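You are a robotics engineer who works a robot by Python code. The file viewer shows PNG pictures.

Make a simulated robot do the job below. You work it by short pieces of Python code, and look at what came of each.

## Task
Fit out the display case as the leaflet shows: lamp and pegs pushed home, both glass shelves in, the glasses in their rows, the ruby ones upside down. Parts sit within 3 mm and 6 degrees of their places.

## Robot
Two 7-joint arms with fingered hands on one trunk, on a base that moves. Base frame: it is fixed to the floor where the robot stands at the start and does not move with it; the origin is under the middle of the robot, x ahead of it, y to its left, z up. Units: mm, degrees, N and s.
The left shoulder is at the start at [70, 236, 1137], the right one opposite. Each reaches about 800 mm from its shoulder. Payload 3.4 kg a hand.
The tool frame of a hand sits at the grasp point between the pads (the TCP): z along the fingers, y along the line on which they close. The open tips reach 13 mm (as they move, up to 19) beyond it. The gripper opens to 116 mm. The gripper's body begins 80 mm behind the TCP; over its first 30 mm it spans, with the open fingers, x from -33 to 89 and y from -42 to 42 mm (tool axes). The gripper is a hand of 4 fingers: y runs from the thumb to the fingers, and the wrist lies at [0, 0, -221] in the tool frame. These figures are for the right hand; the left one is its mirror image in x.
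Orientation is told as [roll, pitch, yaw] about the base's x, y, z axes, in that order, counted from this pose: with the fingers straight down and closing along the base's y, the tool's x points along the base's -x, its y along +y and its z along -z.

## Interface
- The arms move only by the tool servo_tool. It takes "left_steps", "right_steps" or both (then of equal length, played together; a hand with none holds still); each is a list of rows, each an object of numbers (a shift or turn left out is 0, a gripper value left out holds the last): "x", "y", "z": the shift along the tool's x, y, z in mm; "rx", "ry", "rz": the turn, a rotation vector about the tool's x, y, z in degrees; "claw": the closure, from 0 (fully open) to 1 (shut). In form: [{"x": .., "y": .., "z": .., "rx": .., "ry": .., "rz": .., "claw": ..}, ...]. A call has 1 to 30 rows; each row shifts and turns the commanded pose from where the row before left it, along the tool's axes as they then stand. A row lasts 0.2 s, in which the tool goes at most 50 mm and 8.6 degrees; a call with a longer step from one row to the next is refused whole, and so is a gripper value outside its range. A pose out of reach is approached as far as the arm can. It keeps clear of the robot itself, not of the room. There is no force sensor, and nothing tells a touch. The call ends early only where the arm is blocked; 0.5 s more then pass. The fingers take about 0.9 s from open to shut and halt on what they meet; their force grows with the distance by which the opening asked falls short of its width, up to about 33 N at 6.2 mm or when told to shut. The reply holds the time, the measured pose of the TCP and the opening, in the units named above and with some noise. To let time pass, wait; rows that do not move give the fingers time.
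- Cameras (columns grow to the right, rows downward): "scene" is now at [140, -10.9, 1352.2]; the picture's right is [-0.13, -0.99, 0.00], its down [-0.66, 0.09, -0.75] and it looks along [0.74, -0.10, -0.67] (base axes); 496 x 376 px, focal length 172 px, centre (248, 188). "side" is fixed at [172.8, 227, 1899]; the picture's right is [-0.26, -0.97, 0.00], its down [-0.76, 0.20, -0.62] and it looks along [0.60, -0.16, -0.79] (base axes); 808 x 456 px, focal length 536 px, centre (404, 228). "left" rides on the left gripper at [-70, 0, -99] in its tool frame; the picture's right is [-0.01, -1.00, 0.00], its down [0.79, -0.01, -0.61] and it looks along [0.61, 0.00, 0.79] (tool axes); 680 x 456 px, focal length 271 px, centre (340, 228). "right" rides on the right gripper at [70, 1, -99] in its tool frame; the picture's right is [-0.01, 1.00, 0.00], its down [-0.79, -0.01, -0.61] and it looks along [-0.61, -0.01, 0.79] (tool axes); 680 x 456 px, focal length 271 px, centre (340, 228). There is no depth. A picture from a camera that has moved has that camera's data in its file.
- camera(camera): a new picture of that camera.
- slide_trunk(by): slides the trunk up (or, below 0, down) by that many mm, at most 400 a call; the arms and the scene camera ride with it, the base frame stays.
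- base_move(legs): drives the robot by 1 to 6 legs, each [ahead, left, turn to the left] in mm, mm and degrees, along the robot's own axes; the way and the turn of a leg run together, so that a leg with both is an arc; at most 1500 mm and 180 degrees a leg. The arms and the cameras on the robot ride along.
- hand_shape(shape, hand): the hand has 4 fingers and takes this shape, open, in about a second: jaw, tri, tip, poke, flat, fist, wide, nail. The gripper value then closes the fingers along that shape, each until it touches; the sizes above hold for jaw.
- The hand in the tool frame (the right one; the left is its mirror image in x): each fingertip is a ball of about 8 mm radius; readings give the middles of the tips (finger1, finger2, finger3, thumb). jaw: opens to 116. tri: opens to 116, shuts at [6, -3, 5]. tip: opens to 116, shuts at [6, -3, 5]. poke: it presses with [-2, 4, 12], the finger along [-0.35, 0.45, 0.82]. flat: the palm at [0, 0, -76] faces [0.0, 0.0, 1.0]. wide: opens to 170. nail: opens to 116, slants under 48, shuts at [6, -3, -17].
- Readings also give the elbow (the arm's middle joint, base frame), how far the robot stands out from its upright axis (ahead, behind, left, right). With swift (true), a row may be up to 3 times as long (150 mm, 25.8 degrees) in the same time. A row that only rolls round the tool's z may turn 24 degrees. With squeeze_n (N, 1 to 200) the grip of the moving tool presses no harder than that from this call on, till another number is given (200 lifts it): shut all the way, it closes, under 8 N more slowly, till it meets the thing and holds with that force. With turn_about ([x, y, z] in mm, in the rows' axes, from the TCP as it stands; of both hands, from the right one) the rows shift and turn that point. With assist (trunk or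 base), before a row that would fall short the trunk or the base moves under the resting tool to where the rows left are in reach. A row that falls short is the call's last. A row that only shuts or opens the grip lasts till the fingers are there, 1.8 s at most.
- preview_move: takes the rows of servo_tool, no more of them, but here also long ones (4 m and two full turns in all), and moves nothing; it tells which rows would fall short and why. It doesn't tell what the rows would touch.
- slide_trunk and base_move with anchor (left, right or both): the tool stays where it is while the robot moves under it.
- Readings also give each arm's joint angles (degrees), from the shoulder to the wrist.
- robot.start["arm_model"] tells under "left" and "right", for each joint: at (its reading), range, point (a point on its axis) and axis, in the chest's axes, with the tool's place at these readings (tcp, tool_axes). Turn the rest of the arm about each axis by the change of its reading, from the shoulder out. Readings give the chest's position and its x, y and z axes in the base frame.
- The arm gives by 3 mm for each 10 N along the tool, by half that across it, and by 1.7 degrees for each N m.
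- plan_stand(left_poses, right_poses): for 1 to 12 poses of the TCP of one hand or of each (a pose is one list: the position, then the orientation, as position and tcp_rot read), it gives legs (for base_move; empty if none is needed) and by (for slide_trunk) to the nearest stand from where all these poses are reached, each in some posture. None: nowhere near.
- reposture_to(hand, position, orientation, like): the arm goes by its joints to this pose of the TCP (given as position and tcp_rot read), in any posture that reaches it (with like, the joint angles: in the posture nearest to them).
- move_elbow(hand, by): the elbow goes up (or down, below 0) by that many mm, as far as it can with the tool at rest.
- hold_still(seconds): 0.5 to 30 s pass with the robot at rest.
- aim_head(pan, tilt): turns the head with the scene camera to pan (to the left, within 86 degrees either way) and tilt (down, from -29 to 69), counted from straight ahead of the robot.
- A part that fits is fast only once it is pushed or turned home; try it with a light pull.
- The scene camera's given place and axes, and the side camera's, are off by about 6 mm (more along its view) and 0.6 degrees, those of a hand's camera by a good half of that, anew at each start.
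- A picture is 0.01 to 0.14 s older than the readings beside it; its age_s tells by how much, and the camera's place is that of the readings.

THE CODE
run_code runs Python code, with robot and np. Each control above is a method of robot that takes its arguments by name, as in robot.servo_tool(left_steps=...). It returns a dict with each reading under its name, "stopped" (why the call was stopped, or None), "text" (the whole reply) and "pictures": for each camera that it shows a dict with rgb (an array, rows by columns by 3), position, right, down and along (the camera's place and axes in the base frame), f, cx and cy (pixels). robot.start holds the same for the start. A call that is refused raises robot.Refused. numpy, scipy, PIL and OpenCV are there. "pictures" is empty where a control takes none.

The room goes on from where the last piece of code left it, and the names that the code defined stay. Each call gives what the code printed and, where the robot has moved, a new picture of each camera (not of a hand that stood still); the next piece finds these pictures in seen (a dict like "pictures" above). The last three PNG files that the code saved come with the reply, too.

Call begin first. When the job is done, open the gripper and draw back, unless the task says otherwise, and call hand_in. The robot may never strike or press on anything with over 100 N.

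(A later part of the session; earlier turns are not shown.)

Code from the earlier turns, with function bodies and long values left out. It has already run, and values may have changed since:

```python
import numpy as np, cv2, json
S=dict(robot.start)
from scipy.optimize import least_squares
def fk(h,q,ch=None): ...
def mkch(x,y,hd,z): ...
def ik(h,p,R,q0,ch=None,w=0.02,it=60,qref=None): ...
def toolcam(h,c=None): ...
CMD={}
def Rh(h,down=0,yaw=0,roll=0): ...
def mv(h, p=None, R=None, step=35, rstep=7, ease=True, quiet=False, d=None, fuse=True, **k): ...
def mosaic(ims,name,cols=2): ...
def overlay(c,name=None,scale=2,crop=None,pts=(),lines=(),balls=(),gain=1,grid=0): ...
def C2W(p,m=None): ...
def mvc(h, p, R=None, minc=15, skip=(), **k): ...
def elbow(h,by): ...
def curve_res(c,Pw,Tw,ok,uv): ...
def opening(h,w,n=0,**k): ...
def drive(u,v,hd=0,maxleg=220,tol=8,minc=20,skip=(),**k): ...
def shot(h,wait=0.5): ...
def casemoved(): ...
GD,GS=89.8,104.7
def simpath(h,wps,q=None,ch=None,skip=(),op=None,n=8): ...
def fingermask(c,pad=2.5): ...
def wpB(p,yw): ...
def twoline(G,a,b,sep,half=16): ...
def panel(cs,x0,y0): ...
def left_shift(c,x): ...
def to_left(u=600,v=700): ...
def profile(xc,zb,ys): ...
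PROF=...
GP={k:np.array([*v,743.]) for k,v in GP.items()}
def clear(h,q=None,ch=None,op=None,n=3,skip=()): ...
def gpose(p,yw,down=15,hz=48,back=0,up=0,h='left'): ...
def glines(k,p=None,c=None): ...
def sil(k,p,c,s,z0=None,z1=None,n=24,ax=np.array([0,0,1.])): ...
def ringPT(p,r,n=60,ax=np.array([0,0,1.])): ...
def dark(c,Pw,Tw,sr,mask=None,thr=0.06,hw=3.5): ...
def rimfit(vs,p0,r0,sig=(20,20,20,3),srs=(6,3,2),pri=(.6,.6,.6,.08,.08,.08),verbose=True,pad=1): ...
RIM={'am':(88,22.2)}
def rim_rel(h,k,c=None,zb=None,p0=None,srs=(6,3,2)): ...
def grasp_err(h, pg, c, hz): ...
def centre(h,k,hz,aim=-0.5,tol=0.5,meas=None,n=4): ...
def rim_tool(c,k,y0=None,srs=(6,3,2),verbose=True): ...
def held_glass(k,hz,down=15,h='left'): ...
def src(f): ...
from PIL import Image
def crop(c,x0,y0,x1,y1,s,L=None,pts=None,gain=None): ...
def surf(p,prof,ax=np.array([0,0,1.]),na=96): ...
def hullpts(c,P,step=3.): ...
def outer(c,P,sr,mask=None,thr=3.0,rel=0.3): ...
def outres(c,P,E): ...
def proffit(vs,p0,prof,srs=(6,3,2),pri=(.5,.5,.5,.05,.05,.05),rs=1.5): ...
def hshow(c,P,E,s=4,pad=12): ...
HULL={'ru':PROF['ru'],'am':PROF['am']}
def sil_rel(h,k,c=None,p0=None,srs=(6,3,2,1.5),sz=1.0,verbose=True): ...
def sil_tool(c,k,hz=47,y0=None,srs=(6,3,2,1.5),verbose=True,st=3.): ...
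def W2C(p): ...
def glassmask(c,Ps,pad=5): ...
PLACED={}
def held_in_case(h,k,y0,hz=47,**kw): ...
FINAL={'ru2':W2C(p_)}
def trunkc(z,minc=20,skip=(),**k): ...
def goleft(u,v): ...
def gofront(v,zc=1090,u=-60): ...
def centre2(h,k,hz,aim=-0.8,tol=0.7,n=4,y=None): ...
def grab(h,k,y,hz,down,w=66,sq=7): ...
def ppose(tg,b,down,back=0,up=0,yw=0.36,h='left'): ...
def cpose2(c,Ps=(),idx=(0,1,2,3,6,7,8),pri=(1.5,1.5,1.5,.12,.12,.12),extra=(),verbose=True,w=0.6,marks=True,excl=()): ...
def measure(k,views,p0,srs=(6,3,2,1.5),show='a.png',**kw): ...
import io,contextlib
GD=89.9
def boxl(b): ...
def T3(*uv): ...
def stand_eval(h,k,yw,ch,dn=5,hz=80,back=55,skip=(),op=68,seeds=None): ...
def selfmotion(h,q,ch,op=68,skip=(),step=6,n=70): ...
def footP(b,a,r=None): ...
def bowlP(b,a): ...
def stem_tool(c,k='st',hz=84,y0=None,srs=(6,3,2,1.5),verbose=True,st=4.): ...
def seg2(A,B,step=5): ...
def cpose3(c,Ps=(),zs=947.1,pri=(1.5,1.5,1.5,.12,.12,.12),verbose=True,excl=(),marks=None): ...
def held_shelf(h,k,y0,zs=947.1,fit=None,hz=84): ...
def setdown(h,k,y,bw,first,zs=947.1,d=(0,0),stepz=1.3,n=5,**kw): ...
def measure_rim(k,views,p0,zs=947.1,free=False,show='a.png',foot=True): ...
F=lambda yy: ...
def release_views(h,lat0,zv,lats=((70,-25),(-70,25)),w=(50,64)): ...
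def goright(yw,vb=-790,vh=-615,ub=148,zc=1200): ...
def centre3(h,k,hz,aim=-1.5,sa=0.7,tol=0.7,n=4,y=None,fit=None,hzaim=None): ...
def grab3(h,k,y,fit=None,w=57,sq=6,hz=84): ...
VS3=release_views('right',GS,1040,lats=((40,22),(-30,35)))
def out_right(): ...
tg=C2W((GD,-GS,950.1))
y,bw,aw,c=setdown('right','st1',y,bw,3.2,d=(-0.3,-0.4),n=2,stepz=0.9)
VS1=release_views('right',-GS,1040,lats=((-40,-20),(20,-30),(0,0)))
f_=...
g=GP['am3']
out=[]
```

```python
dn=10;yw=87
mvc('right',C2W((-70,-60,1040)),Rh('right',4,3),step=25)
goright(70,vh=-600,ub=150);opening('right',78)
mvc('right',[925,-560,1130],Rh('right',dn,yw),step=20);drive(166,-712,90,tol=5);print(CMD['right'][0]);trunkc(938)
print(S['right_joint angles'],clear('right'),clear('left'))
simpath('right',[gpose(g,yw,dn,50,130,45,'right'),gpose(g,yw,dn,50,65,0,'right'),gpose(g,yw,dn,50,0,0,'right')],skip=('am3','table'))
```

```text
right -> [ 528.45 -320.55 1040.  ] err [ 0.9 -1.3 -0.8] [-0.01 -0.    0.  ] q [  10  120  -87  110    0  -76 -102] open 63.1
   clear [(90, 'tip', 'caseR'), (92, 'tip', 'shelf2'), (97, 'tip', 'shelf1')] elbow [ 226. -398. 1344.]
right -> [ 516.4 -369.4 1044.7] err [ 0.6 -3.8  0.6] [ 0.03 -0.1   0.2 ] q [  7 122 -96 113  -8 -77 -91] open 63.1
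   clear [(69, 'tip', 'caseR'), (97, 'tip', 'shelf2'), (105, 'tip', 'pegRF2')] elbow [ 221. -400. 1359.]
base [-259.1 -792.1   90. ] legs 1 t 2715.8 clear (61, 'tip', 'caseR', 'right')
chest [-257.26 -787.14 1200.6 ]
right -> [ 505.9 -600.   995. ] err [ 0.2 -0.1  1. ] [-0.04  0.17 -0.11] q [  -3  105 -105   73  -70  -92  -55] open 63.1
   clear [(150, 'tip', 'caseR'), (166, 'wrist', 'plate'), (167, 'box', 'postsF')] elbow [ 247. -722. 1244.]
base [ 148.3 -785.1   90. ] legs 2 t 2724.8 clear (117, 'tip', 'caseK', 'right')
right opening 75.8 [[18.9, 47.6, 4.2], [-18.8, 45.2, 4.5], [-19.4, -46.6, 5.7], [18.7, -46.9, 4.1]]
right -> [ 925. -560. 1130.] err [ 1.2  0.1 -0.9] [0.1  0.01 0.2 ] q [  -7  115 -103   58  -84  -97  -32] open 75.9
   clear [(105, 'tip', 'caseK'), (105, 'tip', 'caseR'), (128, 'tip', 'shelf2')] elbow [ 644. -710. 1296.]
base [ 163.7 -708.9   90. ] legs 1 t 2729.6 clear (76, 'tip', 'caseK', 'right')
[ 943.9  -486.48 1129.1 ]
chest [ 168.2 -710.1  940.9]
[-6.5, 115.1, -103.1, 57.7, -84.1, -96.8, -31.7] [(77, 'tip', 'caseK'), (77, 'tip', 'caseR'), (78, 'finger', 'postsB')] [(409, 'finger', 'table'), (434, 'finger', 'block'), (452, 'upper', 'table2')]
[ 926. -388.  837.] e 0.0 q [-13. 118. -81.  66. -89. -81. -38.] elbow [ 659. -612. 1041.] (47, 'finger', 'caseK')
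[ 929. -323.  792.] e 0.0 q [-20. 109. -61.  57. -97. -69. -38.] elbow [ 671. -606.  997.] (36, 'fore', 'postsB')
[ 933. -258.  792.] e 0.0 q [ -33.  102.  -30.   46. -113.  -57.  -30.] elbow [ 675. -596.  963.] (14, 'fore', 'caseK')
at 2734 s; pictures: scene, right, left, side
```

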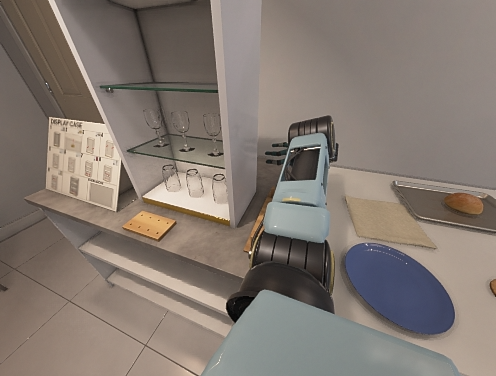

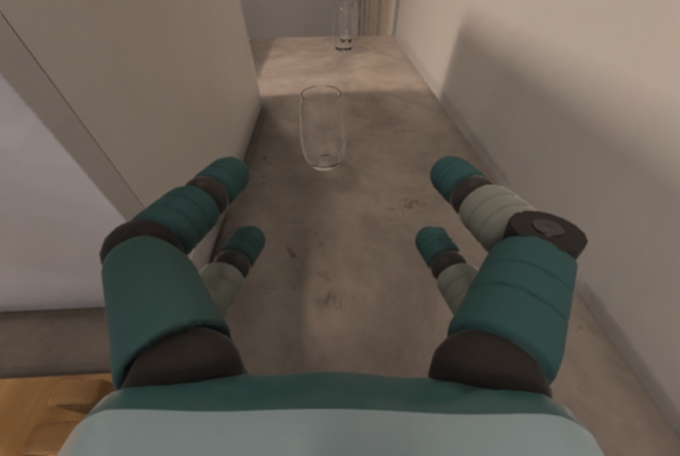

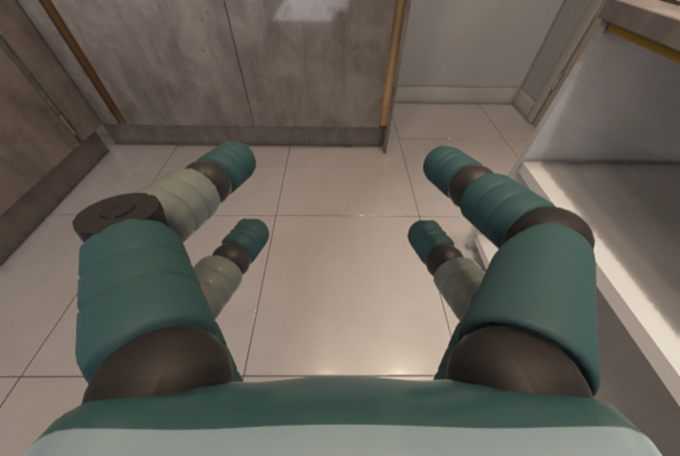

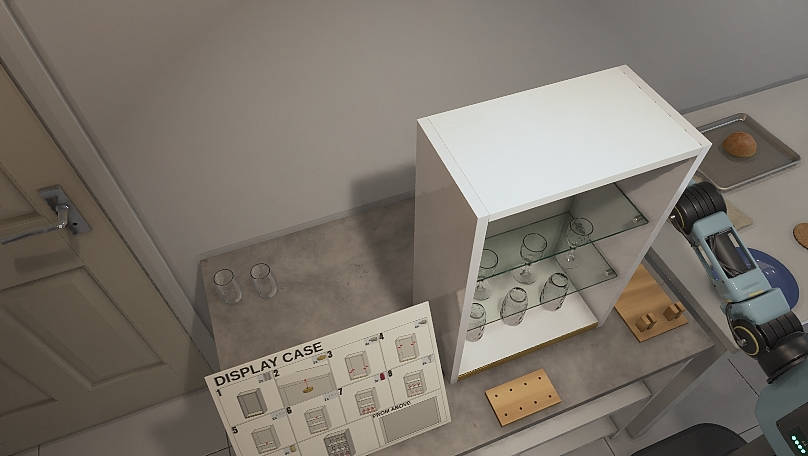

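```python
AV=[shot('right')]
mvc('right',*gpose(g,yw,dn,50,130,45,'right'),step=15,skip=('am3',));AV.append(shot('right'))
mvc('right',*gpose(g,yw,dn,50,65,0,'right'),step=12,minc=5,skip=('am3',));AV.append(shot('right'))
ya=rimfit(AV,g+[0,0,88],22.3,srs=(8,5,3,2));c=AV[-1]
elbow('right',-30);print(clear('right',skip=('table','am3')))
simpath('right',[gpose(np.r_[ya[:2],741],yw,dn,50,0,0,'right')],skip=('am3','table'))
overlay(c,'a.png',3.5,crop=(240,20,440,260),lines=glines('am3',np.r_[ya[:2],ya[2]-88],c))
```

```text
right -> [ 925.96 -388.25  836.78] err [-0.6 -0.8  0.1] [0.2  0.02 0.1 ] q [-13 118 -81  66 -90 -81 -38] open 75.9
   clear [(47, 'finger', 'caseK'), (49, 'finger', 'caseR'), (52, 'box', 'table')] elbow [ 655. -612. 1044.]
right -> [ 929.37 -323.34  791.78] err [-0.1 -0.7 -1.3] [0.2  0.04 0.2 ] q [-18 109 -62  57 -97 -69 -38] open 75.9
   clear [(7, 'box', 'table'), (36, 'fore', 'postsB'), (50, 'finger', 'caseK')] elbow [ 669. -608.  996.]
rim [ 932.55 -256.18  830.61   22.03] [36, 30, 39] res 0.1
elbow [ 672. -661.  971.] [38.1, 104.4, -88.0, 57.3, -128.9, -55.9, -31.3] [-0.1 -0.7 -1. ] [0.2  0.01 0.2 ] [(6, 'box', 'table'), (31, 'fore', 'postsB'), (41, 'tip', 'am3')]
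[(31, 'fore', 'postsB'), (50, 'finger', 'caseB'), (50, 'finger', 'caseK')]
[ 932. -261.  792.] e 0.0 q [  38.   94.  -75.   47. -144.  -49.  -22.] elbow [ 679. -630.  937.] (24, 'fore', 'caseK')
at 2741 s; pictures: scene, right, side, a.png
```

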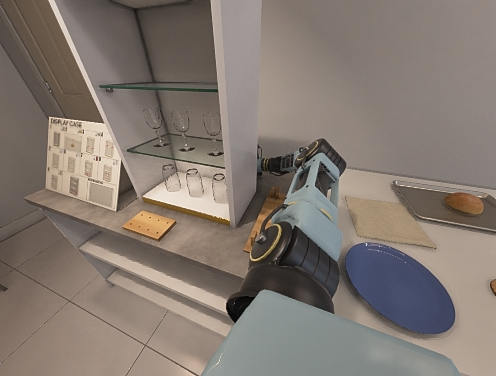

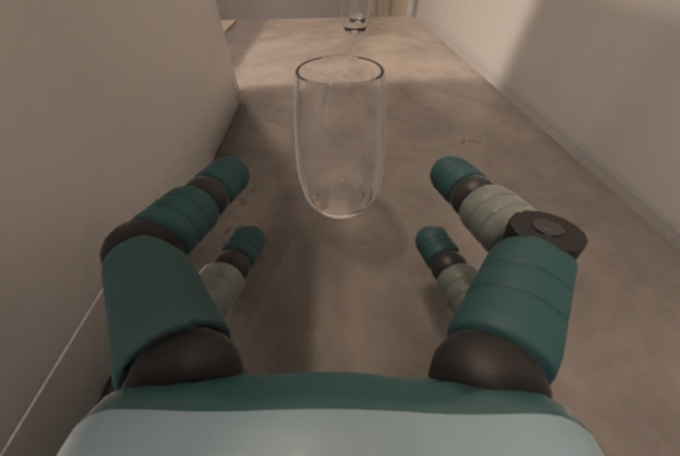

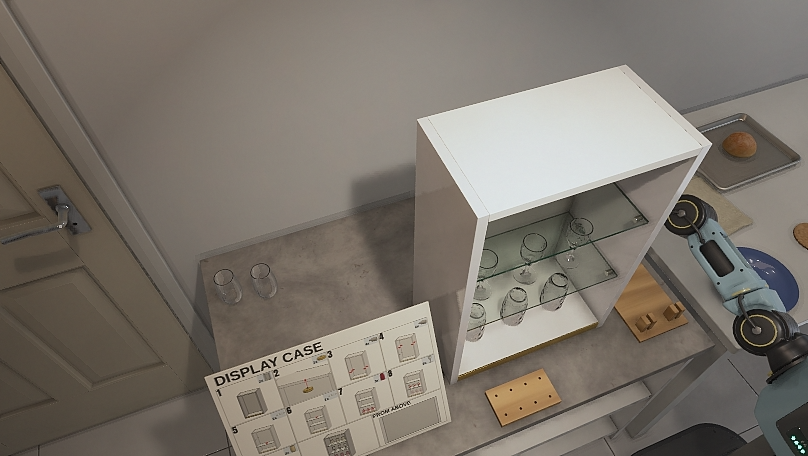

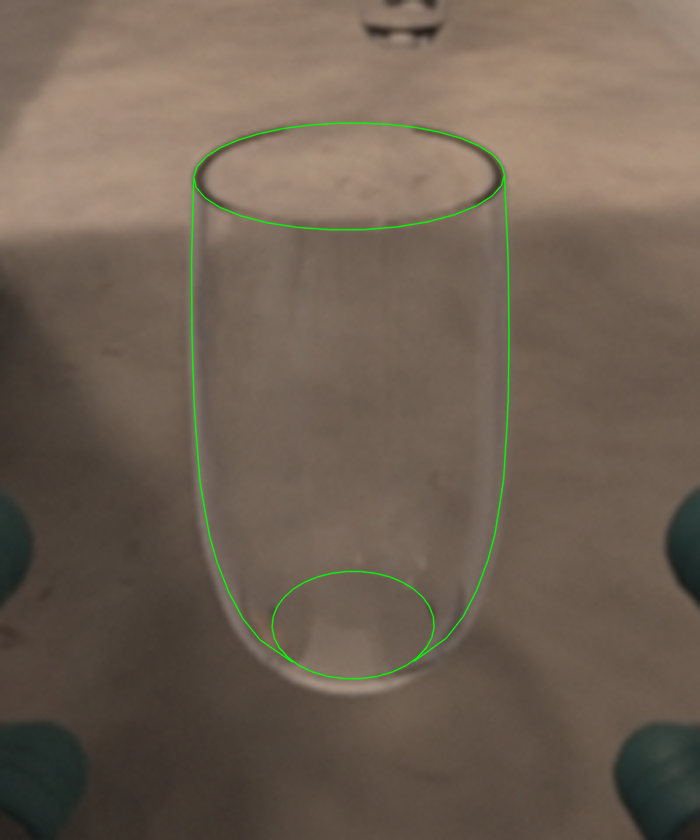

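```python
GP['am3']=np.r_[ya[:2],740.3];g=GP['am3'];RIM['am']=(90.3,22.03)
for bk in(35,15,0):
    mvc('right',*gpose(g,yw,dn,50.5,bk,0,'right'),step=8,minc=15,skip=('am3','table'));AV.append(shot('right'))
pr0=[(0,18.5),(3,21.3),(7,23.7),(13,26),(25,28.1),(39,28.5),(53,27.7),(66,26.4),(78,24.8),(90.6,22.9)]
p_,pr_,cs_,E_=proffit(AV[2:],g,pr0,srs=(4,2.5,1.5));ya=rimfit(AV,g+[0,0,90.3],22.03)
mosaic([hshow(c,surf(p_,pr_),E,s=3) for c,E in list(zip(cs_,E_))[1:]],'a.png',cols=3)
```

```text
right -> [ 930.49 -295.56  791.58] err [-1.8  1.6  0.7] [0.1  0.05 0.1 ] q [  37  100  -82   53 -134  -53  -28] open 75.9
   clear [(28, 'fore', 'postsB'), (51, 'finger', 'caseB'), (51, 'finger', 'caseK')] elbow [ 677. -650.  957.]
right -> [ 931.54 -275.59  791.58] err [-1.4  0.  -0.2] [0.   0.02 0.2 ] q [  37   98  -78   51 -138  -51  -26] open 75.9
   clear [(27, 'fore', 'postsB'), (36, 'fore', 'caseK'), (36, 'fore', 'caseR')] elbow [ 677. -639.  951.]
right -> [ 932.32 -260.61  791.58] err [-1.3  1.3  0.2] [ 0.2   0.04 -0.  ] q [  38   95  -75   48 -143  -50  -23] open 75.9
   clear [(24, 'fore', 'postsB'), (25, 'fore', 'caseK'), (25, 'fore', 'caseR')] elbow [ 679. -632.  938.]
p [ 931.98 -254.57] prof [[0.0, 20.6], [3.0, 23.3], [7.0, 25.6], [13.0, 27.5], [25.0, 29.4], [39.0, 29.4], [53.0, 28.4], [66.0, 27.1], [78.1, 25.5], [90.7, 22.7]] [124, 154, 169, 185] res 0.1505020384765885 [[-0.48 -0.29 -0.24  0.01 -0.   -0.01]
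 [ 1.02  0.37  0.81 -0.01  0.01 -0.  ]
 [-0.42 -0.46 -0.26  0.    0.   -0.01]
 [ 0.31  0.47  0.16 -0.01  0.02 -0.01]]
rim [ 932.37 -255.    831.09   22.11] [35, 30, 39, 53, 56, 60] res 0.17
at 2747 s; pictures: scene, right, side, a.png
```

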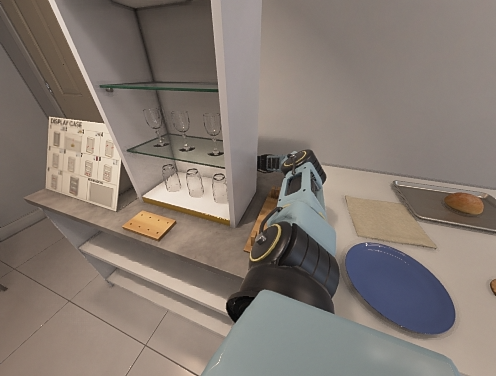

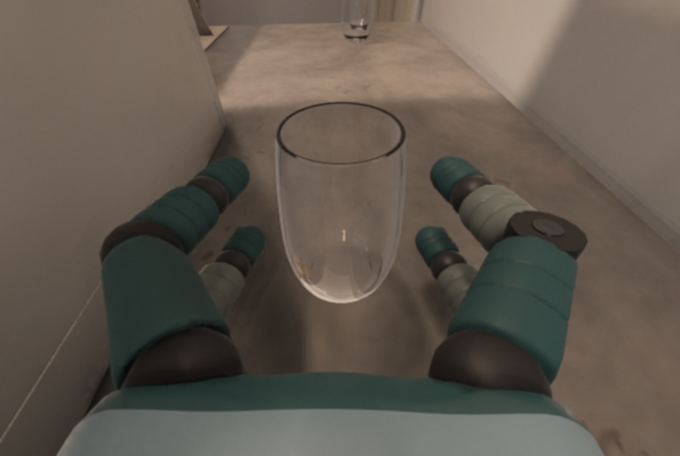

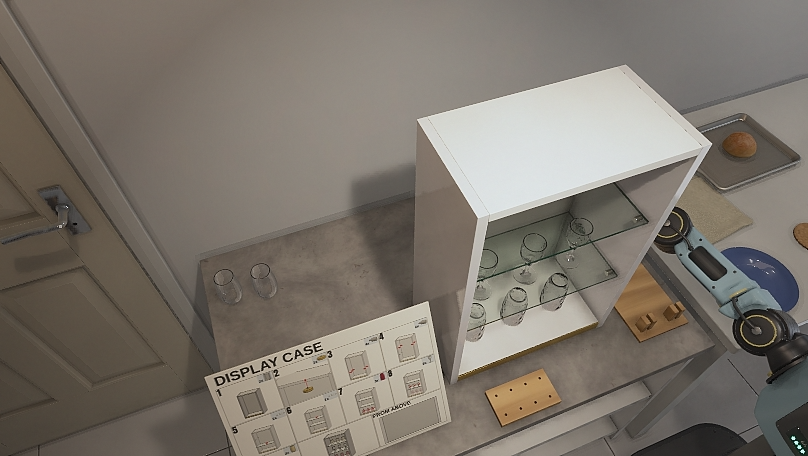

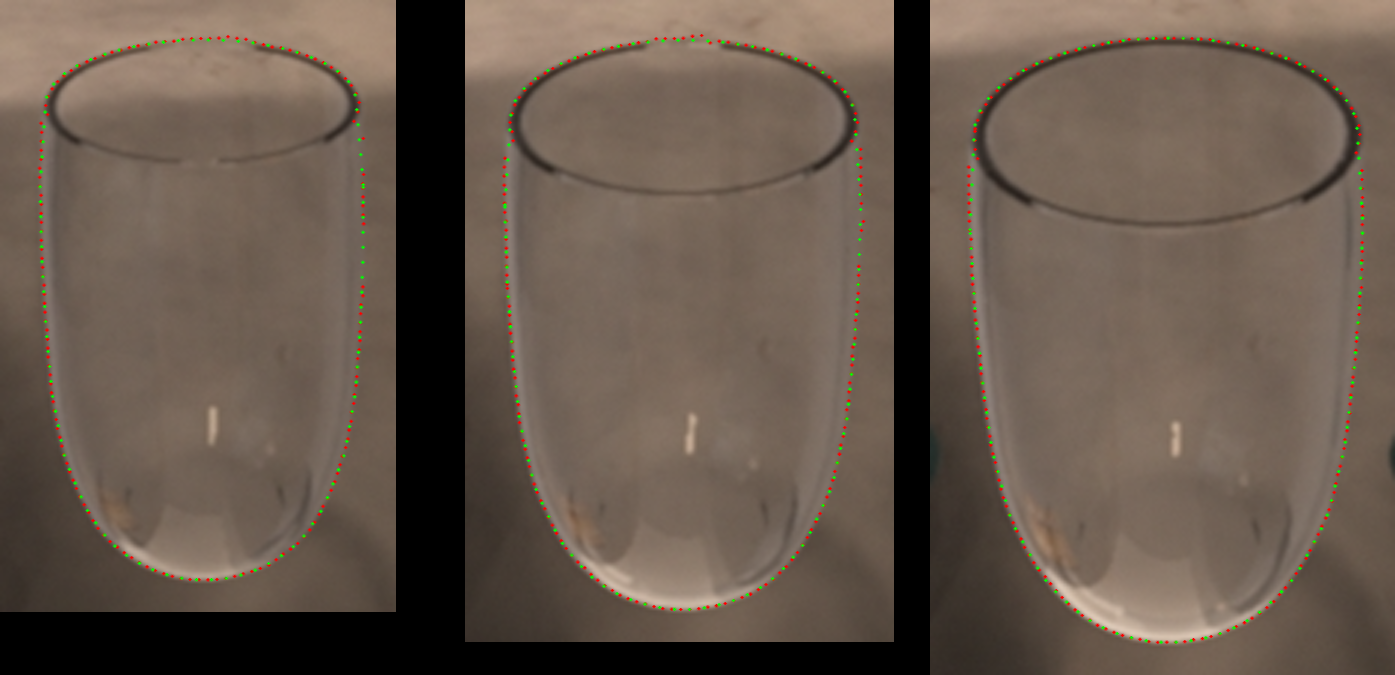

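```python
PROF['am']=[tuple(x) for x in pr_.round(2).tolist()];HULL['am']=PROF['am'];RIM['am']=(90.6,22.1)
def amb_tool(c,k='am',hz=50,y0=None,srs=(6,3,2,1.5),verbose=True,st=4.):
    h=c['h'];tc=toolcam(h,c);p,R=c['tool'];up=R[2];m=fingermask(c,1);H,r=RIM['am'];f=np.array([0,0,1.])-up*up[2];f/=np.linalg.norm(f);sd=np.array([0,1.,0])-up*up[1]-f*f[1];sd/=np.linalg.norm(sd)
    y=np.r_[0,0,4.5,0,0] if y0 is None else np.array(y0,float)
    def ax(y):
        a=up+np.radians(y[3])*f+np.radians(y[4])*sd;return a/np.linalg.norm(a)
    RG=lambda y:ringPT(y[:3]+ax(y)*(H-hz),r,ax=ax(y));PP=lambda y:surf(y[:3]-ax(y)*hz,HULL['am'],ax(y))
    for sr in srs:
        E=dark(tc,*RG(y),sr,m);EF=outer(tc,PP(y),sr,m)
        s=least_squares(lambda y:np.r_[curve_res(tc,*RG(y),*E)/0.3,outres(tc,PP(y),EF)/0.4,y[3:]/st],y,loss='soft_l1',x_scale='jac');y=s.x
    base=y[:3]-ax(y)*hz;d=base-[0,0,4.5]
    if verbose:print('  mid(tool)',y[:3].round(2),'tilt fwd %.1f side %.1f'%tuple(y[3:]),'base: ahead %.1f side %.1f below %.1f'%(d@f,d@sd,-d@up),'n',int(E[0].sum()),len(EF),'res %.2f'%(np.median(abs(s.fun))*0.3))
    c['tshow']=(tc,PP(y),EF);c['rings']=[RG(y)[0]];return y,base,ax(y)
y,c=centre3('right','am3',50,aim=-0.3,fit=amb_tool);print(clear('right',skip=('am3',)))
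y=grab3('right','am3',y,fit=amb_tool,w=67,sq=7,hz=50);print(clear('right',skip=('table',)))
mvc('right',[930,-330,835],step=12,skip=('table',));c=shot('right');y,b_,a_=amb_tool(c,y0=y)
```

```text
mid(tool) [-0.32  1.07  4.95] tilt fwd 0.0 side 0.2 base: ahead 0.4 side 0.9 below 50.4 n 58 185 res 0.16
[(7, 'box', 'table'), (24, 'fore', 'postsB'), (25, 'fore', 'caseK')]
right opening 64.9 [[19.2, 40.8, 3.8], [-19.6, 40.6, 4.6], [-18.3, -41.1, 4.0], [18.9, -40.9, 4.0]]
right opening 47.5 [[18.7, 31.9, 4.5], [-18.9, 35.2, 5.7], [-18.7, -33.1, 5.2], [19.3, -30.4, 4.4]]
  mid(tool) [-0.29  1.18  4.62] tilt fwd -0.5 side 0.4 base: ahead 0.5 side 0.9 below 50.3 n 57 131 res 0.16
  mid(tool) [-0.36  1.2   4.63] tilt fwd -0.6 side 0.3 base: ahead 0.6 side 1.0 below 50.4 n 57 132 res 0.16
47.5
[(27, 'fore', 'caseK'), (27, 'fore', 'caseR'), (45, 'fore', 'postsB')]
right -> [ 930. -330.  835.] err [ 0.4  1.1 -1.4] [0.1  0.03 0.1 ] q [  38  110  -84   61 -134  -54  -26] open 47.5
   clear [(58, 'hand', 'caseK'), (58, 'hand', 'caseR'), (60, 'wrist', 'postsB')] elbow [ 669. -679.  995.]
  mid(tool) [-0.36  1.18  4.59] tilt fwd -0.6 side 0.4 base: ahead 0.6 side 0.9 below 50.4 n 58 130 res 0.17
at 2755 s; pictures: scene, right, side
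```

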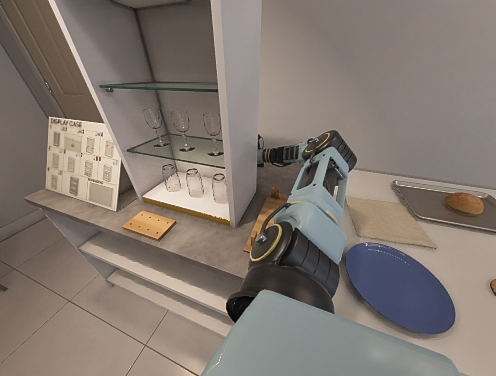

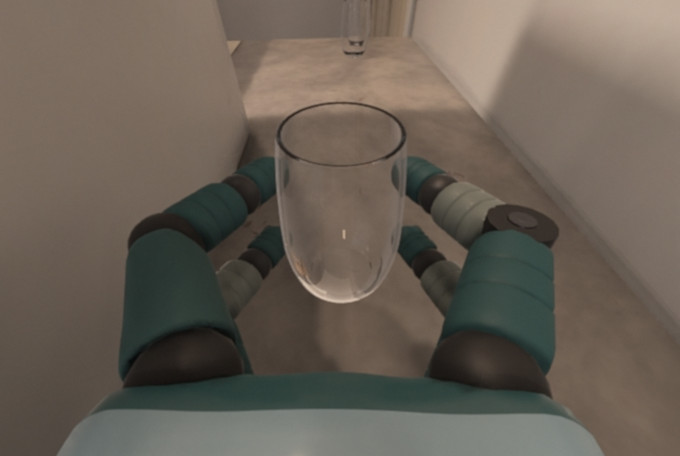

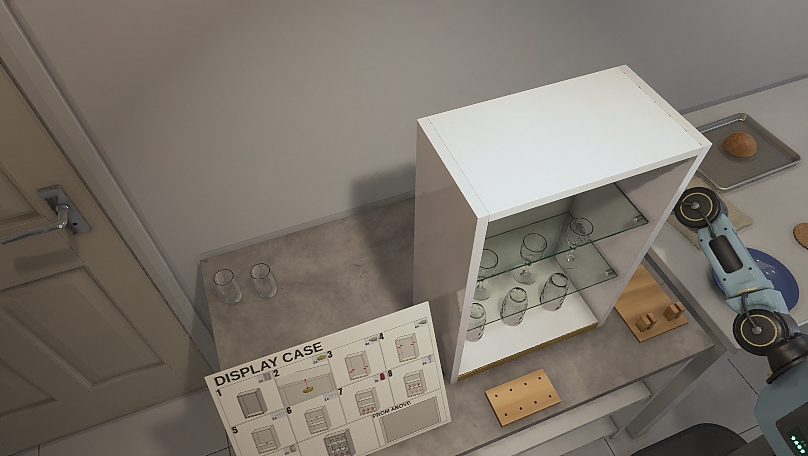

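```python
mvc('right',[932,-440,860],step=15);trunkc(1190,minc=12);drive(148,-790,90)
mvc('right',[920,-600,1040],Rh('right',dn,70),step=20);mvc('right',[925,-650,1005],Rh('right',dn,35),step=20);mvc('right',[925,-700,1000],Rh('right',dn,5),step=20);drive(-258,-790,90,maxleg=420)
trunkc(1385);tg=C2W((GD,0,1129.8));drive(-258,tg[1]-90,90,maxleg=550)
c=shot('right');y,b_,a_=amb_tool(c,y0=y);print(CMD['right'][0],casemoved())
simpath('right',[ppose(tg,b_,10.5,140,12,h='right'),ppose(tg,b_,10.5,0,5,h='right')],skip=('shelf2',))
```

```text
right -> [ 932. -440.  860.] err [0.  0.6 0.6] [ 0.1   0.03 -0.  ] q [  42  122  -98   65 -130  -67  -27] open 47.5
   clear [(63, 'finger', 'caseK'), (63, 'finger', 'caseR'), (67, 'held', 'table')] elbow [ 649. -725. 1027.]
chest [ 169.38 -710.34 1189.6 ]
base [ 151.9 -796.8   90.2] legs 1 t 2763.3 clear (58, 'finger', 'caseK', 'right')
right -> [ 920. -600. 1040.] err [1.3 0.7 0.9] [0.11 0.01 0.4 ] q [  55  130 -115   80 -118  -56  -45] open 47.5
   clear [(139, 'tip', 'caseK'), (139, 'tip', 'caseR'), (173, 'held', 'shelf1')] elbow [ 614. -864. 1271.]
right -> [ 925. -650. 1005.] err [ 0.2  0.1 -0.7] [-0.09  0.06  0.2 ] q [  61  140 -118  107  -61  -40 -100] open 47.3
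   clear [(173, 'finger', 'caseK'), (173, 'finger', 'caseR'), (178, 'held', 'postsB')] elbow [ 584. -901. 1272.]
right -> [ 925. -700. 1000.] err [ 1.3 -0.6  0.1] [ 0.15  0.11 -0.01] q [  54  135 -112  116  -14  -64 -124] open 47.3
   clear [(175, 'box', 'postsB'), (186, 'held', 'wall'), (196, 'held', 'table2')] elbow [ 602. -872. 1282.]
base [-257.4 -792.5   89.8] legs 1 t 2772.2 clear (158, 'held', 'postsF', 'right')
chest [-256.94 -789.59 1385.2 ]
base [-260.8 -348.    90.4] legs 1 t 2777.8 clear (48, 'held', 'caseR', 'right')
  mid(tool) [0.07 0.94 3.6 ] tilt fwd -0.6 side 0.9 base: ahead -0.4 side 0.1 below 49.8 n 47 85 res 0.33
[ 514.74 -247.06 1196.9 ] [[0.0, 0.0], [0.0, 0.0], [0.0, 0.0], [0.0, 0.0]]
[ 544. -260. 1192.] e 0.0 q [  55.  131. -111.  109.   -8.  -62. -126.] elbow [ 202. -411. 1467.] (81, 'held', 'caseT')
[ 684. -259. 1185.] e 0.0 q [  59.  111. -116.   66.   -5.  -38. -122.] elbow [ 241. -346. 1412.] (9, 'cam', 'caseT')
at 2778 s; pictures: scene, right, left, side
```

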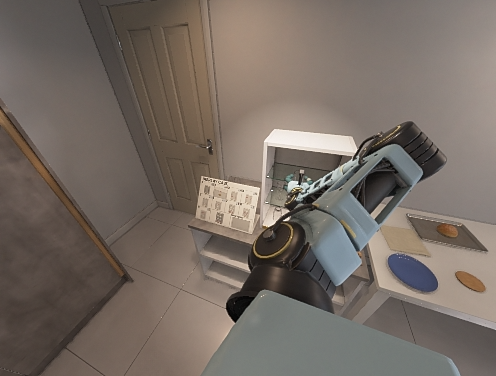

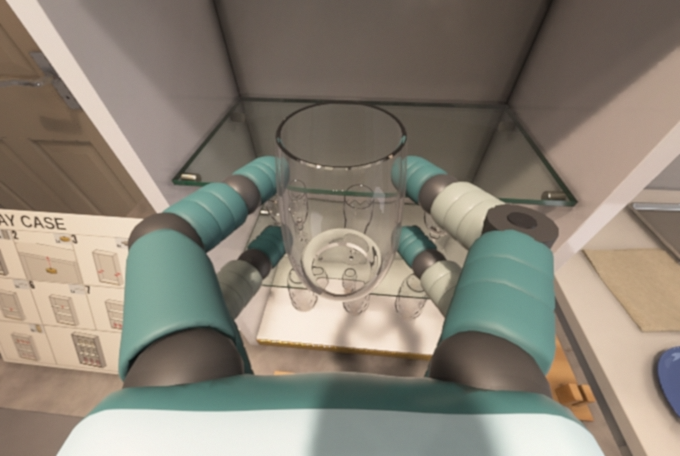

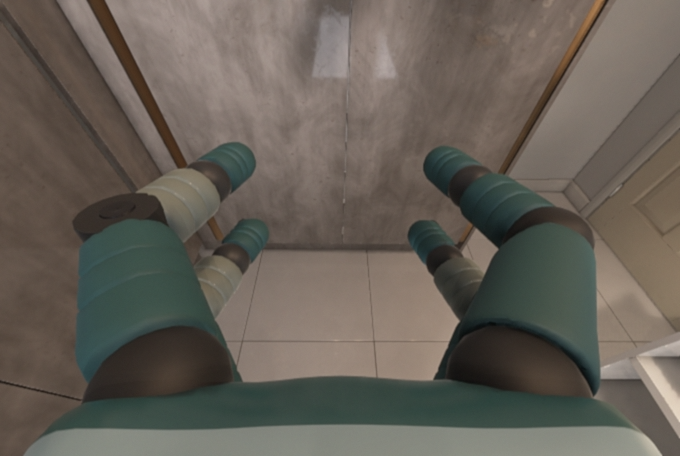

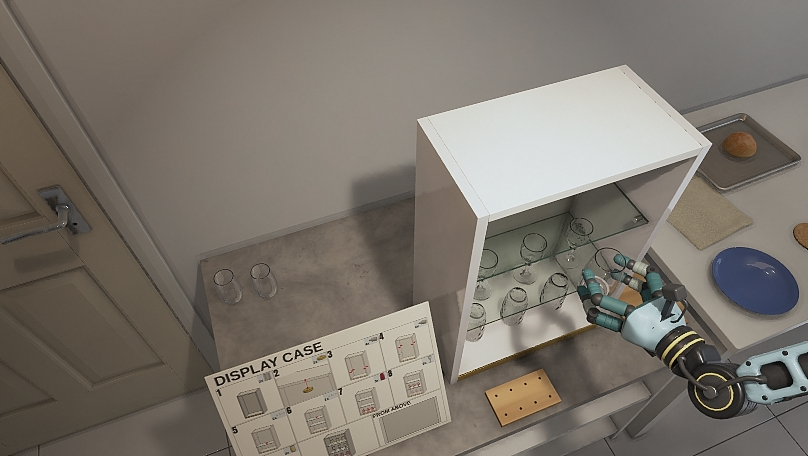

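```python
d2=10.4;kw=dict(zs=1126.8,fit=amb_tool,hz=50)
mvc('right',*ppose(tg,b_,d2,140,12,h='right'),step=15);y,bw,aw,c=held_shelf('right','am3',y,**kw)
mvc('right',*ppose(tg,b_,d2,70,8,h='right'),step=15,skip=('shelf2',));y,bw,aw,c=held_shelf('right','am3',y,**kw)
mvc('right',*ppose(tg,b_,d2,0,5,h='right'),step=10,skip=('shelf2',),minc=4);y,bw,aw,c=held_shelf('right','am3',y,**kw)
Image.fromarray(hshow(*c['tshow'],s=3,pad=30)).save('a.png')
```

```text
right -> [ 544.21 -260.21 1192.37] err [-2.  -2.9  1.1] [ 0.06 -0.2   0.44] q [  54  131 -111  110   -9  -62 -125] open 47.3
   clear [(40, 'held', 'shelf2'), (81, 'held', 'caseT'), (109, 'held', 'lamp')] elbow [ 198. -413. 1472.]
  mid(tool) [-0.08  1.28  4.57] tilt fwd -0.9 side -0.0 base: ahead 0.8 side 1.3 below 50.1 n 44 106 res 0.18
  cam shift(W) [ 0.59  0.52 -1.59] rot [ 0.14 -0.02 -0.01] edges [(23, 0.1), (25, 0.1), (23, -0.1), (25, -0.0)] ridges [(17, -0.2), (16, -0.3), (41, 0.0), (33, 0.0), (30, -0.0)]
  base in case [ -49.62   -2.54 1141.59] | by readings [ -50.54   -3.1  1142.96] | by CMD [ -48.79   -1.1  1141.47] tilt [-1. -0.] mid in case [-50.45  -2.55]
right -> [ 614.2  -259.77 1188.37] err [-0.3 -2.8  0.3] [ 0.04 -0.2   0.44] q [  56  123 -112   90   -8  -51 -123] open 47.3
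   clear [(57, 'cam', 'caseT'), (67, 'held', 'lamp'), (74, 'held', 'st2')] elbow [ 220. -388. 1450.]
  mid(tool) [-0.16  1.23  4.79] tilt fwd -1.1 side 0.2 base: ahead 1.2 side 1.0 below 50.2 n 52 111 res 0.18
  cam shift(W) [ 0.24  0.22 -0.73] rot [ 0.04 -0.05 -0.03] edges [(14, 0.1), (17, 0.2), (11, -0.0), (16, -0.1)] ridges [(18, -0.3), (17, -0.3), (38, 0.1), (32, 0.0), (33, 0.0)]
  base in case [  20.97   -2.74 1136.49] | by readings [  20.64   -3.07 1137.15] | by CMD [  21.6    -0.83 1137.36] tilt [-1.2 -0.3] mid in case [19.95 -2.98]
right -> [ 684.2  -259.33 1185.37] err [-0.7 -1.4 -1.3] [ 0.05 -0.2   0.34] q [  59  111 -117   66   -7  -38 -119] open 47.2
   clear [(11, 'cam', 'caseT'), (53, 'cam', 'lamp'), (70, 'held', 'st2')] elbow [ 242. -344. 1415.]
  mid(tool) [-0.16  1.15  4.81] tilt fwd -1.1 side 0.4 base: ahead 1.2 side 0.8 below 50.2 n 57 101 res 0.18
  cam shift(W) [ 0.4   0.68 -0.01] rot [ 0.14 -0.02  0.01] edges [] ridges [(19, -0.1), (19, -0.0), (23, -0.0), (28, 0.2), (24, -0.1)]
  base in case [  91.58   -1.24 1133.17] | by readings [  90.85   -1.99 1132.96] | by CMD [  91.63   -0.59 1134.36] tilt [-1.2 -0.4] mid in case [90.54 -1.61]
at 2786 s; pictures: scene, right, side, a.png
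```

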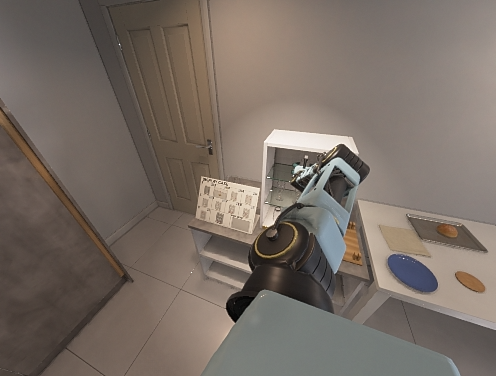

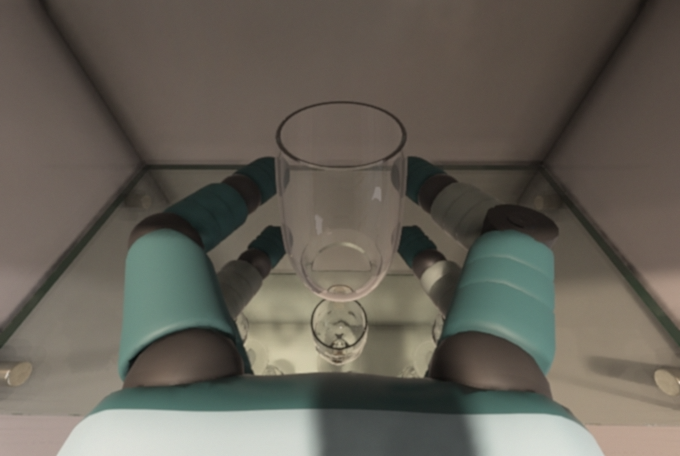

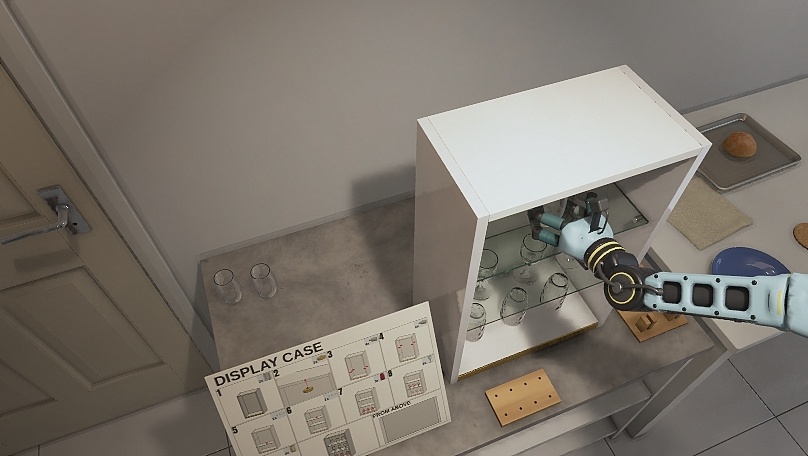

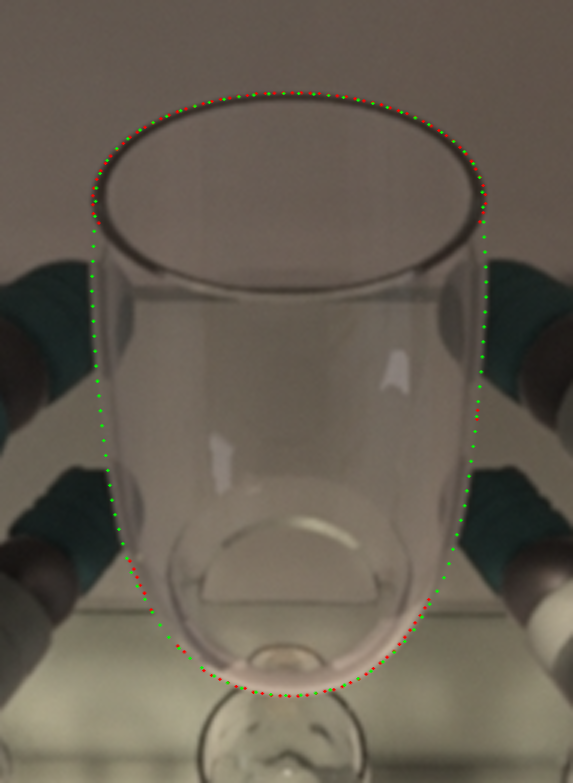

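```python
def tweak(h,b,dw,ddown,d_now,yw=0.36):
    p,R=CMD[h];base=p+R@b;R2=Rh(h,d_now+ddown,yw);mv(h,base+np.array(dw)-R2@b,R2,step=2,quiet=True)
b_=amb_tool(c,y0=y,verbose=False)[1];tweak('right',b_,[-1.3,1.3,-1.0],1.0,d2);d2+=1.0
y,bw,aw,c=held_shelf('right','am3',y,**kw)
e=tg-bw;y,bw,aw,c=setdown('right','am3',y,bw,-e[2]+0.2,d=(e[0]*0.5,e[1]*0.5),n=3,stepz=1.0,**kw)
```

```text
mid(tool) [-0.09  1.17  4.33] tilt fwd -0.6 side 0.4 base: ahead 0.4 side 0.8 below 50.1 n 48 103 res 0.16
  cam shift(W) [ 0.33  0.09 -0.82] rot [ 0.11  0.   -0.03] edges [] ridges [(19, -0.1), (18, -0.1), (26, 0.0), (28, 0.1), (25, -0.0)]
  base in case [  90.79    0.17 1132.64] | by readings [  90.19    0.09 1133.29] | by CMD [  90.51    0.6  1133.52] tilt [-0.7 -0.4] mid in case [90.14 -0.21]
  mid(tool) [-0.08  0.95  4.03] tilt fwd -1.1 side 0.3 base: ahead 0.4 side 0.7 below 50.0 n 48 98 res 0.16
  cam shift(W) [-0.16  0.12 -1.18] rot [ 0.09  0.   -0.1 ] edges [] ridges [(18, -0.1), (17, -0.1), (30, 0.0), (28, 0.1), (23, -0.0)]
  base in case [  89.54    0.22 1129.76] | by readings [  89.47    0.15 1130.78] | by CMD [  90.14    0.69 1130.55] tilt [-1.1 -0.4] mid in case [88.54 -0.09]
  >> z 1129.76 lag 0.16
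  mid(tool) [0.18 0.91 4.17] tilt fwd -0.9 side 0.3 base: ahead 0.5 side 0.6 below 49.8 n 48 100 res 0.16
  cam shift(W) [ 0.13  0.77 -0.93] rot [ 0.06 -0.03  0.02] edges [] ridges [(18, -0.2), (17, -0.1), (30, -0.0), (28, 0.2), (23, -0.0)]
  base in case [  89.18   -0.46 1129.42] | by readings [  88.91   -1.31 1130.27] | by CMD [  90.19    0.73 1129.78] tilt [-1.  -0.3] mid in case [88.3  -0.75]
  >> z 1129.42 lag 0.82
at 2790 s; pictures: scene, right, side
```

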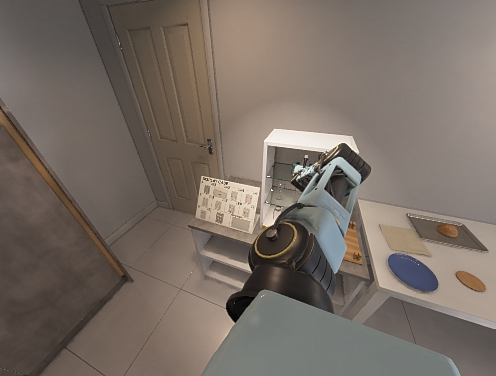

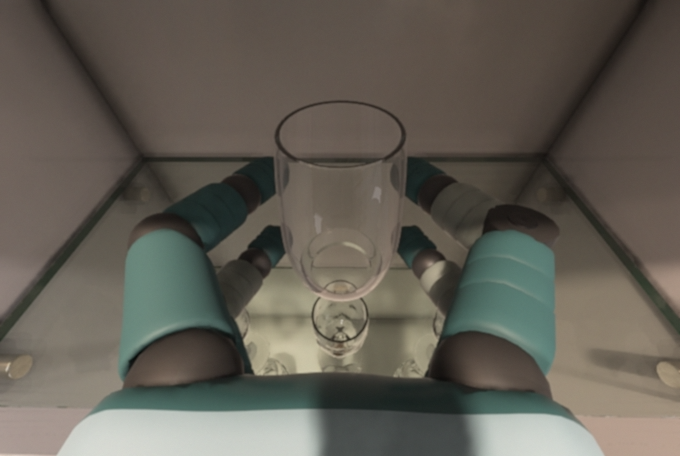

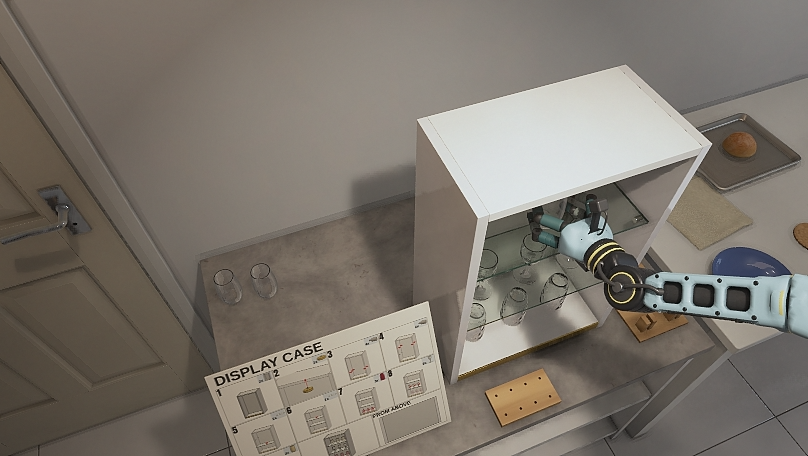

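```python
GP['am3']=tg.copy();VA3=release_views('right',0,1195,w=(58,70))
p_,pf=measure_rim('am3',VA3,tg,zs=1126.8,show='b.png');mosaic(VA3[-2:],'a.png');amb_tool(VA3[0],y0=y)
```

```text
right opening 57.3 [[18.8, 35.8, 3.7], [-18.8, 38.4, 5.0], [-19.2, -37.3, 5.3], [19.0, -36.1, 4.6]]
right opening 69.5 [[18.9, 41.6, 5.5], [-19.4, 41.9, 5.3], [-19.1, -42.7, 4.4], [19.1, -42.7, 5.2]]
  cam shift(W) [ 0.51  0.63 -0.35] rot [ 0.19 -0.01 -0.06] edges [] ridges [(18, -0.1), (17, -0.1), (22, 0.0), (28, 0.1), (24, -0.0)]
  cam shift(W) [ 0.37 -0.34 -0.31] rot [ 0.13 -0.01  0.  ] edges [(13, 0.3), (9, -0.1), (8, -0.4), (3, 0.3)] ridges [(17, -0.3), (16, -0.0), (43, 0.1), (32, 0.0), (32, 0.0)]
  cam shift(W) [ 0.94 -0.31 -0.07] rot [ 0.07  0.08 -0.03] edges [(17, 0.2), (20, 0.3), (19, -0.1), (19, -0.3)] ridges [(15, -0.3), (14, -0.2), (44, 0.1), (32, -0.1), (31, -0.0)]
  cam shift(W) [ 0.09 -1.45 -0.21] rot [ 0.02 -0.12 -0.07] edges [(13, -0.2), (33, -0.1), (13, 0.2), (36, 0.2)] ridges [(23, -0.1), (22, -0.1), (34, -0.2), None, (33, -0.1)]
  cam shift(W) [-0.09  1.32 -0.13] rot [0.04 0.13 0.07] edges [(32, 0.3), (13, 0.1), (35, -0.3), (14, -0.1)] ridges [(22, -0.1), (23, -0.1), (37, -0.1), (33, 0.1), None]
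   view 0 [87.51 -1.05] 50 res 0.17
   view 1 [87.7 -1. ] 51 res 0.35
   view 2 [88.17 -0.86] 38 res 0.16
   view 3 [88.46 -1.82] 30 res 0.17
   view 4 [89.17  0.54] 32 res 0.10
am3 rim fixed [  87.16   -1.   1220.6 ] res 0.27
am3 rim free [  86.54   -1.   1220.89] H 91.09 r 21.78 res 0.24
  mid(tool) [0.8  0.83 4.08] tilt fwd -0.7 side 0.1 base: ahead 0.4 side 0.7 below 49.1 n 47 125 res 0.14
at 2802 s; pictures: scene, right, side, a.png
```

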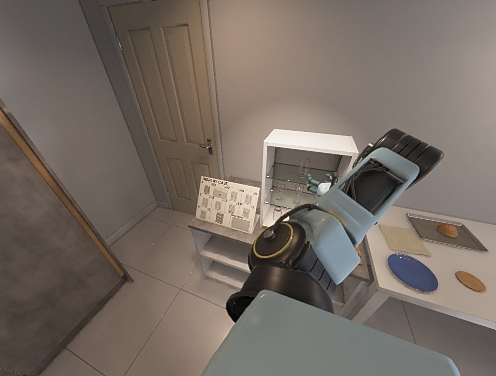

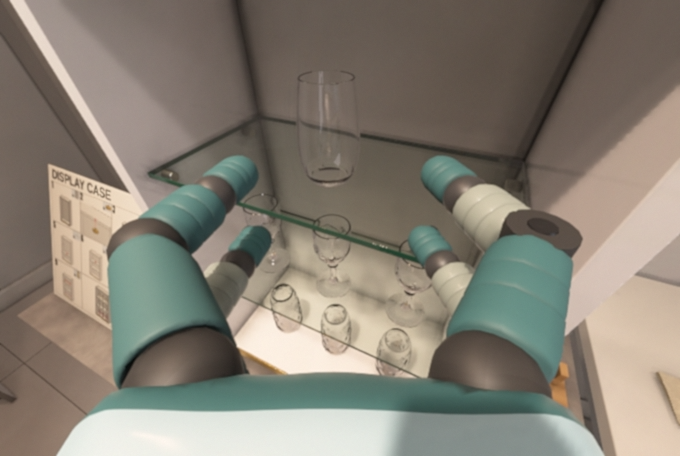

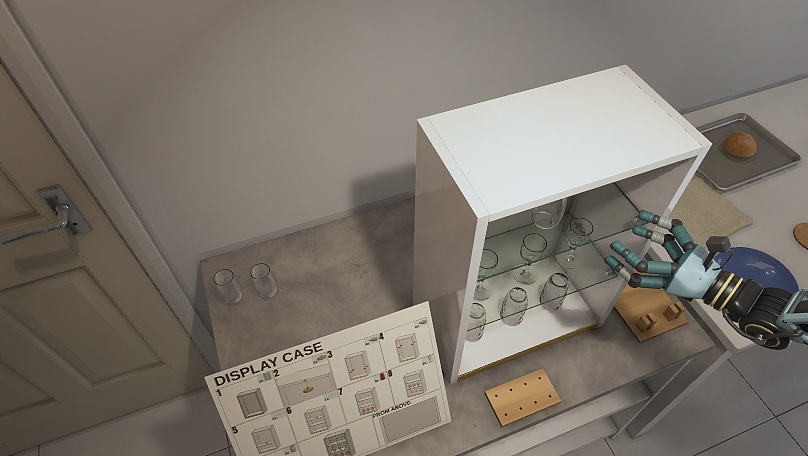

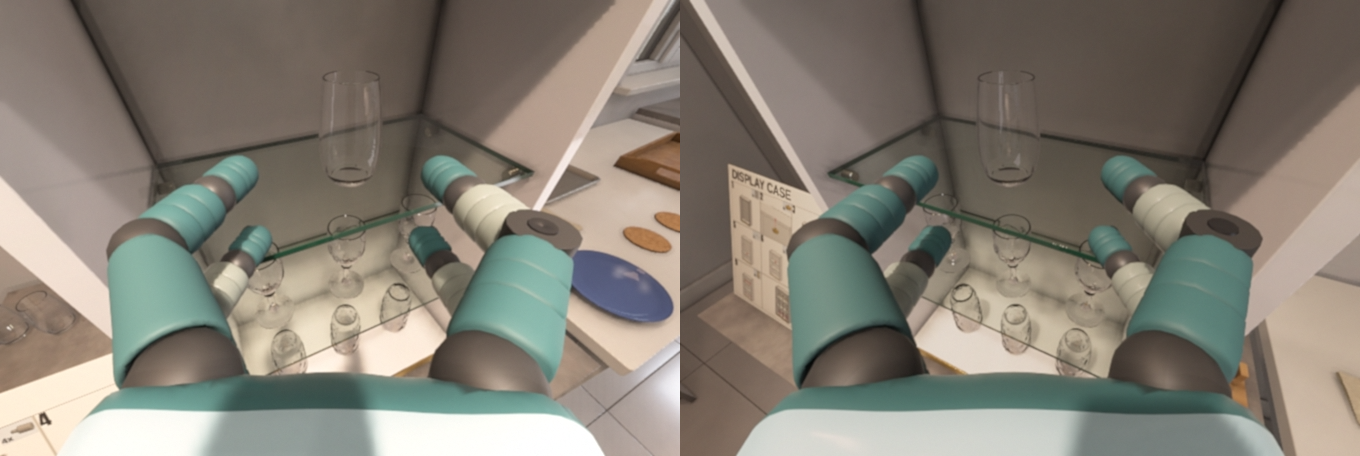

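```python
big=[(z*1.03,r+4) for z,r in PROF['am']];VC=[cpose3(c,[(c,surf(pf,big,na=24))],1126.8,excl=('am3',),verbose=False) for c in VA3]
p2,pr2,cs_,E_=proffit(VC,np.r_[pf[:2]+[0.5,0],1129.8],PROF['am'],srs=(3,2,1.5),pri=(.15,.15,.15,.02,.02,.02));print(W2C(p2))
mosaic([hshow(c,surf(p2,pr2),E,s=3,pad=10) for c,E in zip(cs_,E_)],'a.png',cols=5)
```

```text
p [ 684.79 -260.54] prof [[0.0, 17.8], [3.0, 20.6], [7.1, 23.6], [13.1, 25.5], [25.2, 27.6], [39.4, 27.9], [53.5, 27.4], [66.6, 26.7], [78.7, 25.1], [91.5, 22.3]] [147, 73, 59, 67, 64] res 0.2829459300786539 [[-0.   -0.09  0.01  0.    0.   -0.  ]
 [-0.03 -0.1  -0.    0.   -0.   -0.  ]
 [-0.03  0.02  0.01 -0.   -0.   -0.  ]
 [ 0.88  0.02 -0.02 -0.    0.01  0.  ]
 [-0.    0.27  0.03 -0.01 -0.    0.  ]]
[  86.71   -0.98 1129.8 ]
at 2802 s; pictures: none, as the robot has not moved
```

```python
pT=C2W((86.7,-1.0,1129.8));PROF['am']=[tuple(x) for x in pr2.round(2).tolist()];HULL['am']=PROF['am']
c0=VC[0];m=fingermask(c0,1);yy=np.array([91.1,21.8])
for sr in(3,2):
    E=dark(c0,*ringPT(pT+[0,0,yy[0]],yy[1]),sr,m);s=least_squares(lambda yy:curve_res(c0,*ringPT(pT+[0,0,yy[0]],yy[1]),*E)/0.3,yy,loss='soft_l1');yy=s.x
print('rim near',yy,np.median(abs(s.fun))*0.3);RIM['am']=tuple(yy)
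y,b_,a_=amb_tool(VA3[0],y0=y);amb_tool(AV[-1]);GP['am3']=pT.copy();d2=10.5
mvc('right',*gpose(pT,0.36,d2,50,105,6,'right'),step=20,minc=12);mvc('right',*gpose(pT+[-0.5,1.5,0],0.36,d2,50,0,0,'right'),step=12,minc=4,skip=('am3','shelf2'))
y,c=centre3('right','am3',50,aim=-0.8,sa=0.8,fit=amb_tool,hzaim=50);y,bw,aw,c=held_shelf('right','am3',y,**kw)
```

```text
rim near [91.05 21.82] 0.18336406277587683
  mid(tool) [0.81 0.83 1.97] tilt fwd 0.1 side 0.1 base: ahead -2.4 side 0.7 below 48.7 n 48 145 res 0.17
  mid(tool) [-0.23  1.25  2.41] tilt fwd 0.7 side -0.2 base: ahead -2.7 side 1.4 below 49.9 n 60 183 res 0.29
right -> [ 575.36 -261.26 1186.62] err [-1.5 -0.2  0.6] [ 0.09  0.2  -0.17] q [  47  126 -109  101   -6  -58 -119] open 69.6
   clear [(43, 'tip', 'shelf2'), (74, 'tip', 'am3'), (95, 'cam', 'caseT')] elbow [ 212. -380. 1475.]
right -> [ 679.86 -259.1  1180.62] err [-0.5 -1.3  1.2] [0.13 0.1  0.13] q [  49  111 -112   68   -4  -40 -115] open 69.6
   clear [(14, 'cam', 'caseT'), (57, 'cam', 'lamp'), (92, 'tip', 'st2')] elbow [ 240. -335. 1424.]
  mid(tool) [-0.64  0.54  6.62] tilt fwd 0.7 side 0.2 base: ahead 1.3 side 0.3 below 51.0 n 55 134 res 0.21
  mid(tool) [0.1  1.02 3.85] tilt fwd 0.8 side 0.2 base: ahead -1.3 side 0.9 below 49.8 n 53 138 res 0.22
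  mid(tool) [0.13 1.08 3.82] tilt fwd 0.8 side 0.2 base: ahead -1.3 side 0.9 below 49.7 n 52 138 res 0.23
  cam shift(W) [-0.16 -0.5  -0.42] rot [0.09 0.01 0.02] edges [] ridges [(18, -0.1), (18, -0.1), (24, -0.0), (27, 0.1), (24, -0.1)]
  base in case [  86.33   -0.7  1129.69] | by readings [  86.28   -0.18 1129.98] | by CMD [  87.21   -0.17 1129.04] tilt [ 0.7 -0.2] mid in case [86.98 -0.9 ]
at 2810 s; pictures: scene, right, side
```

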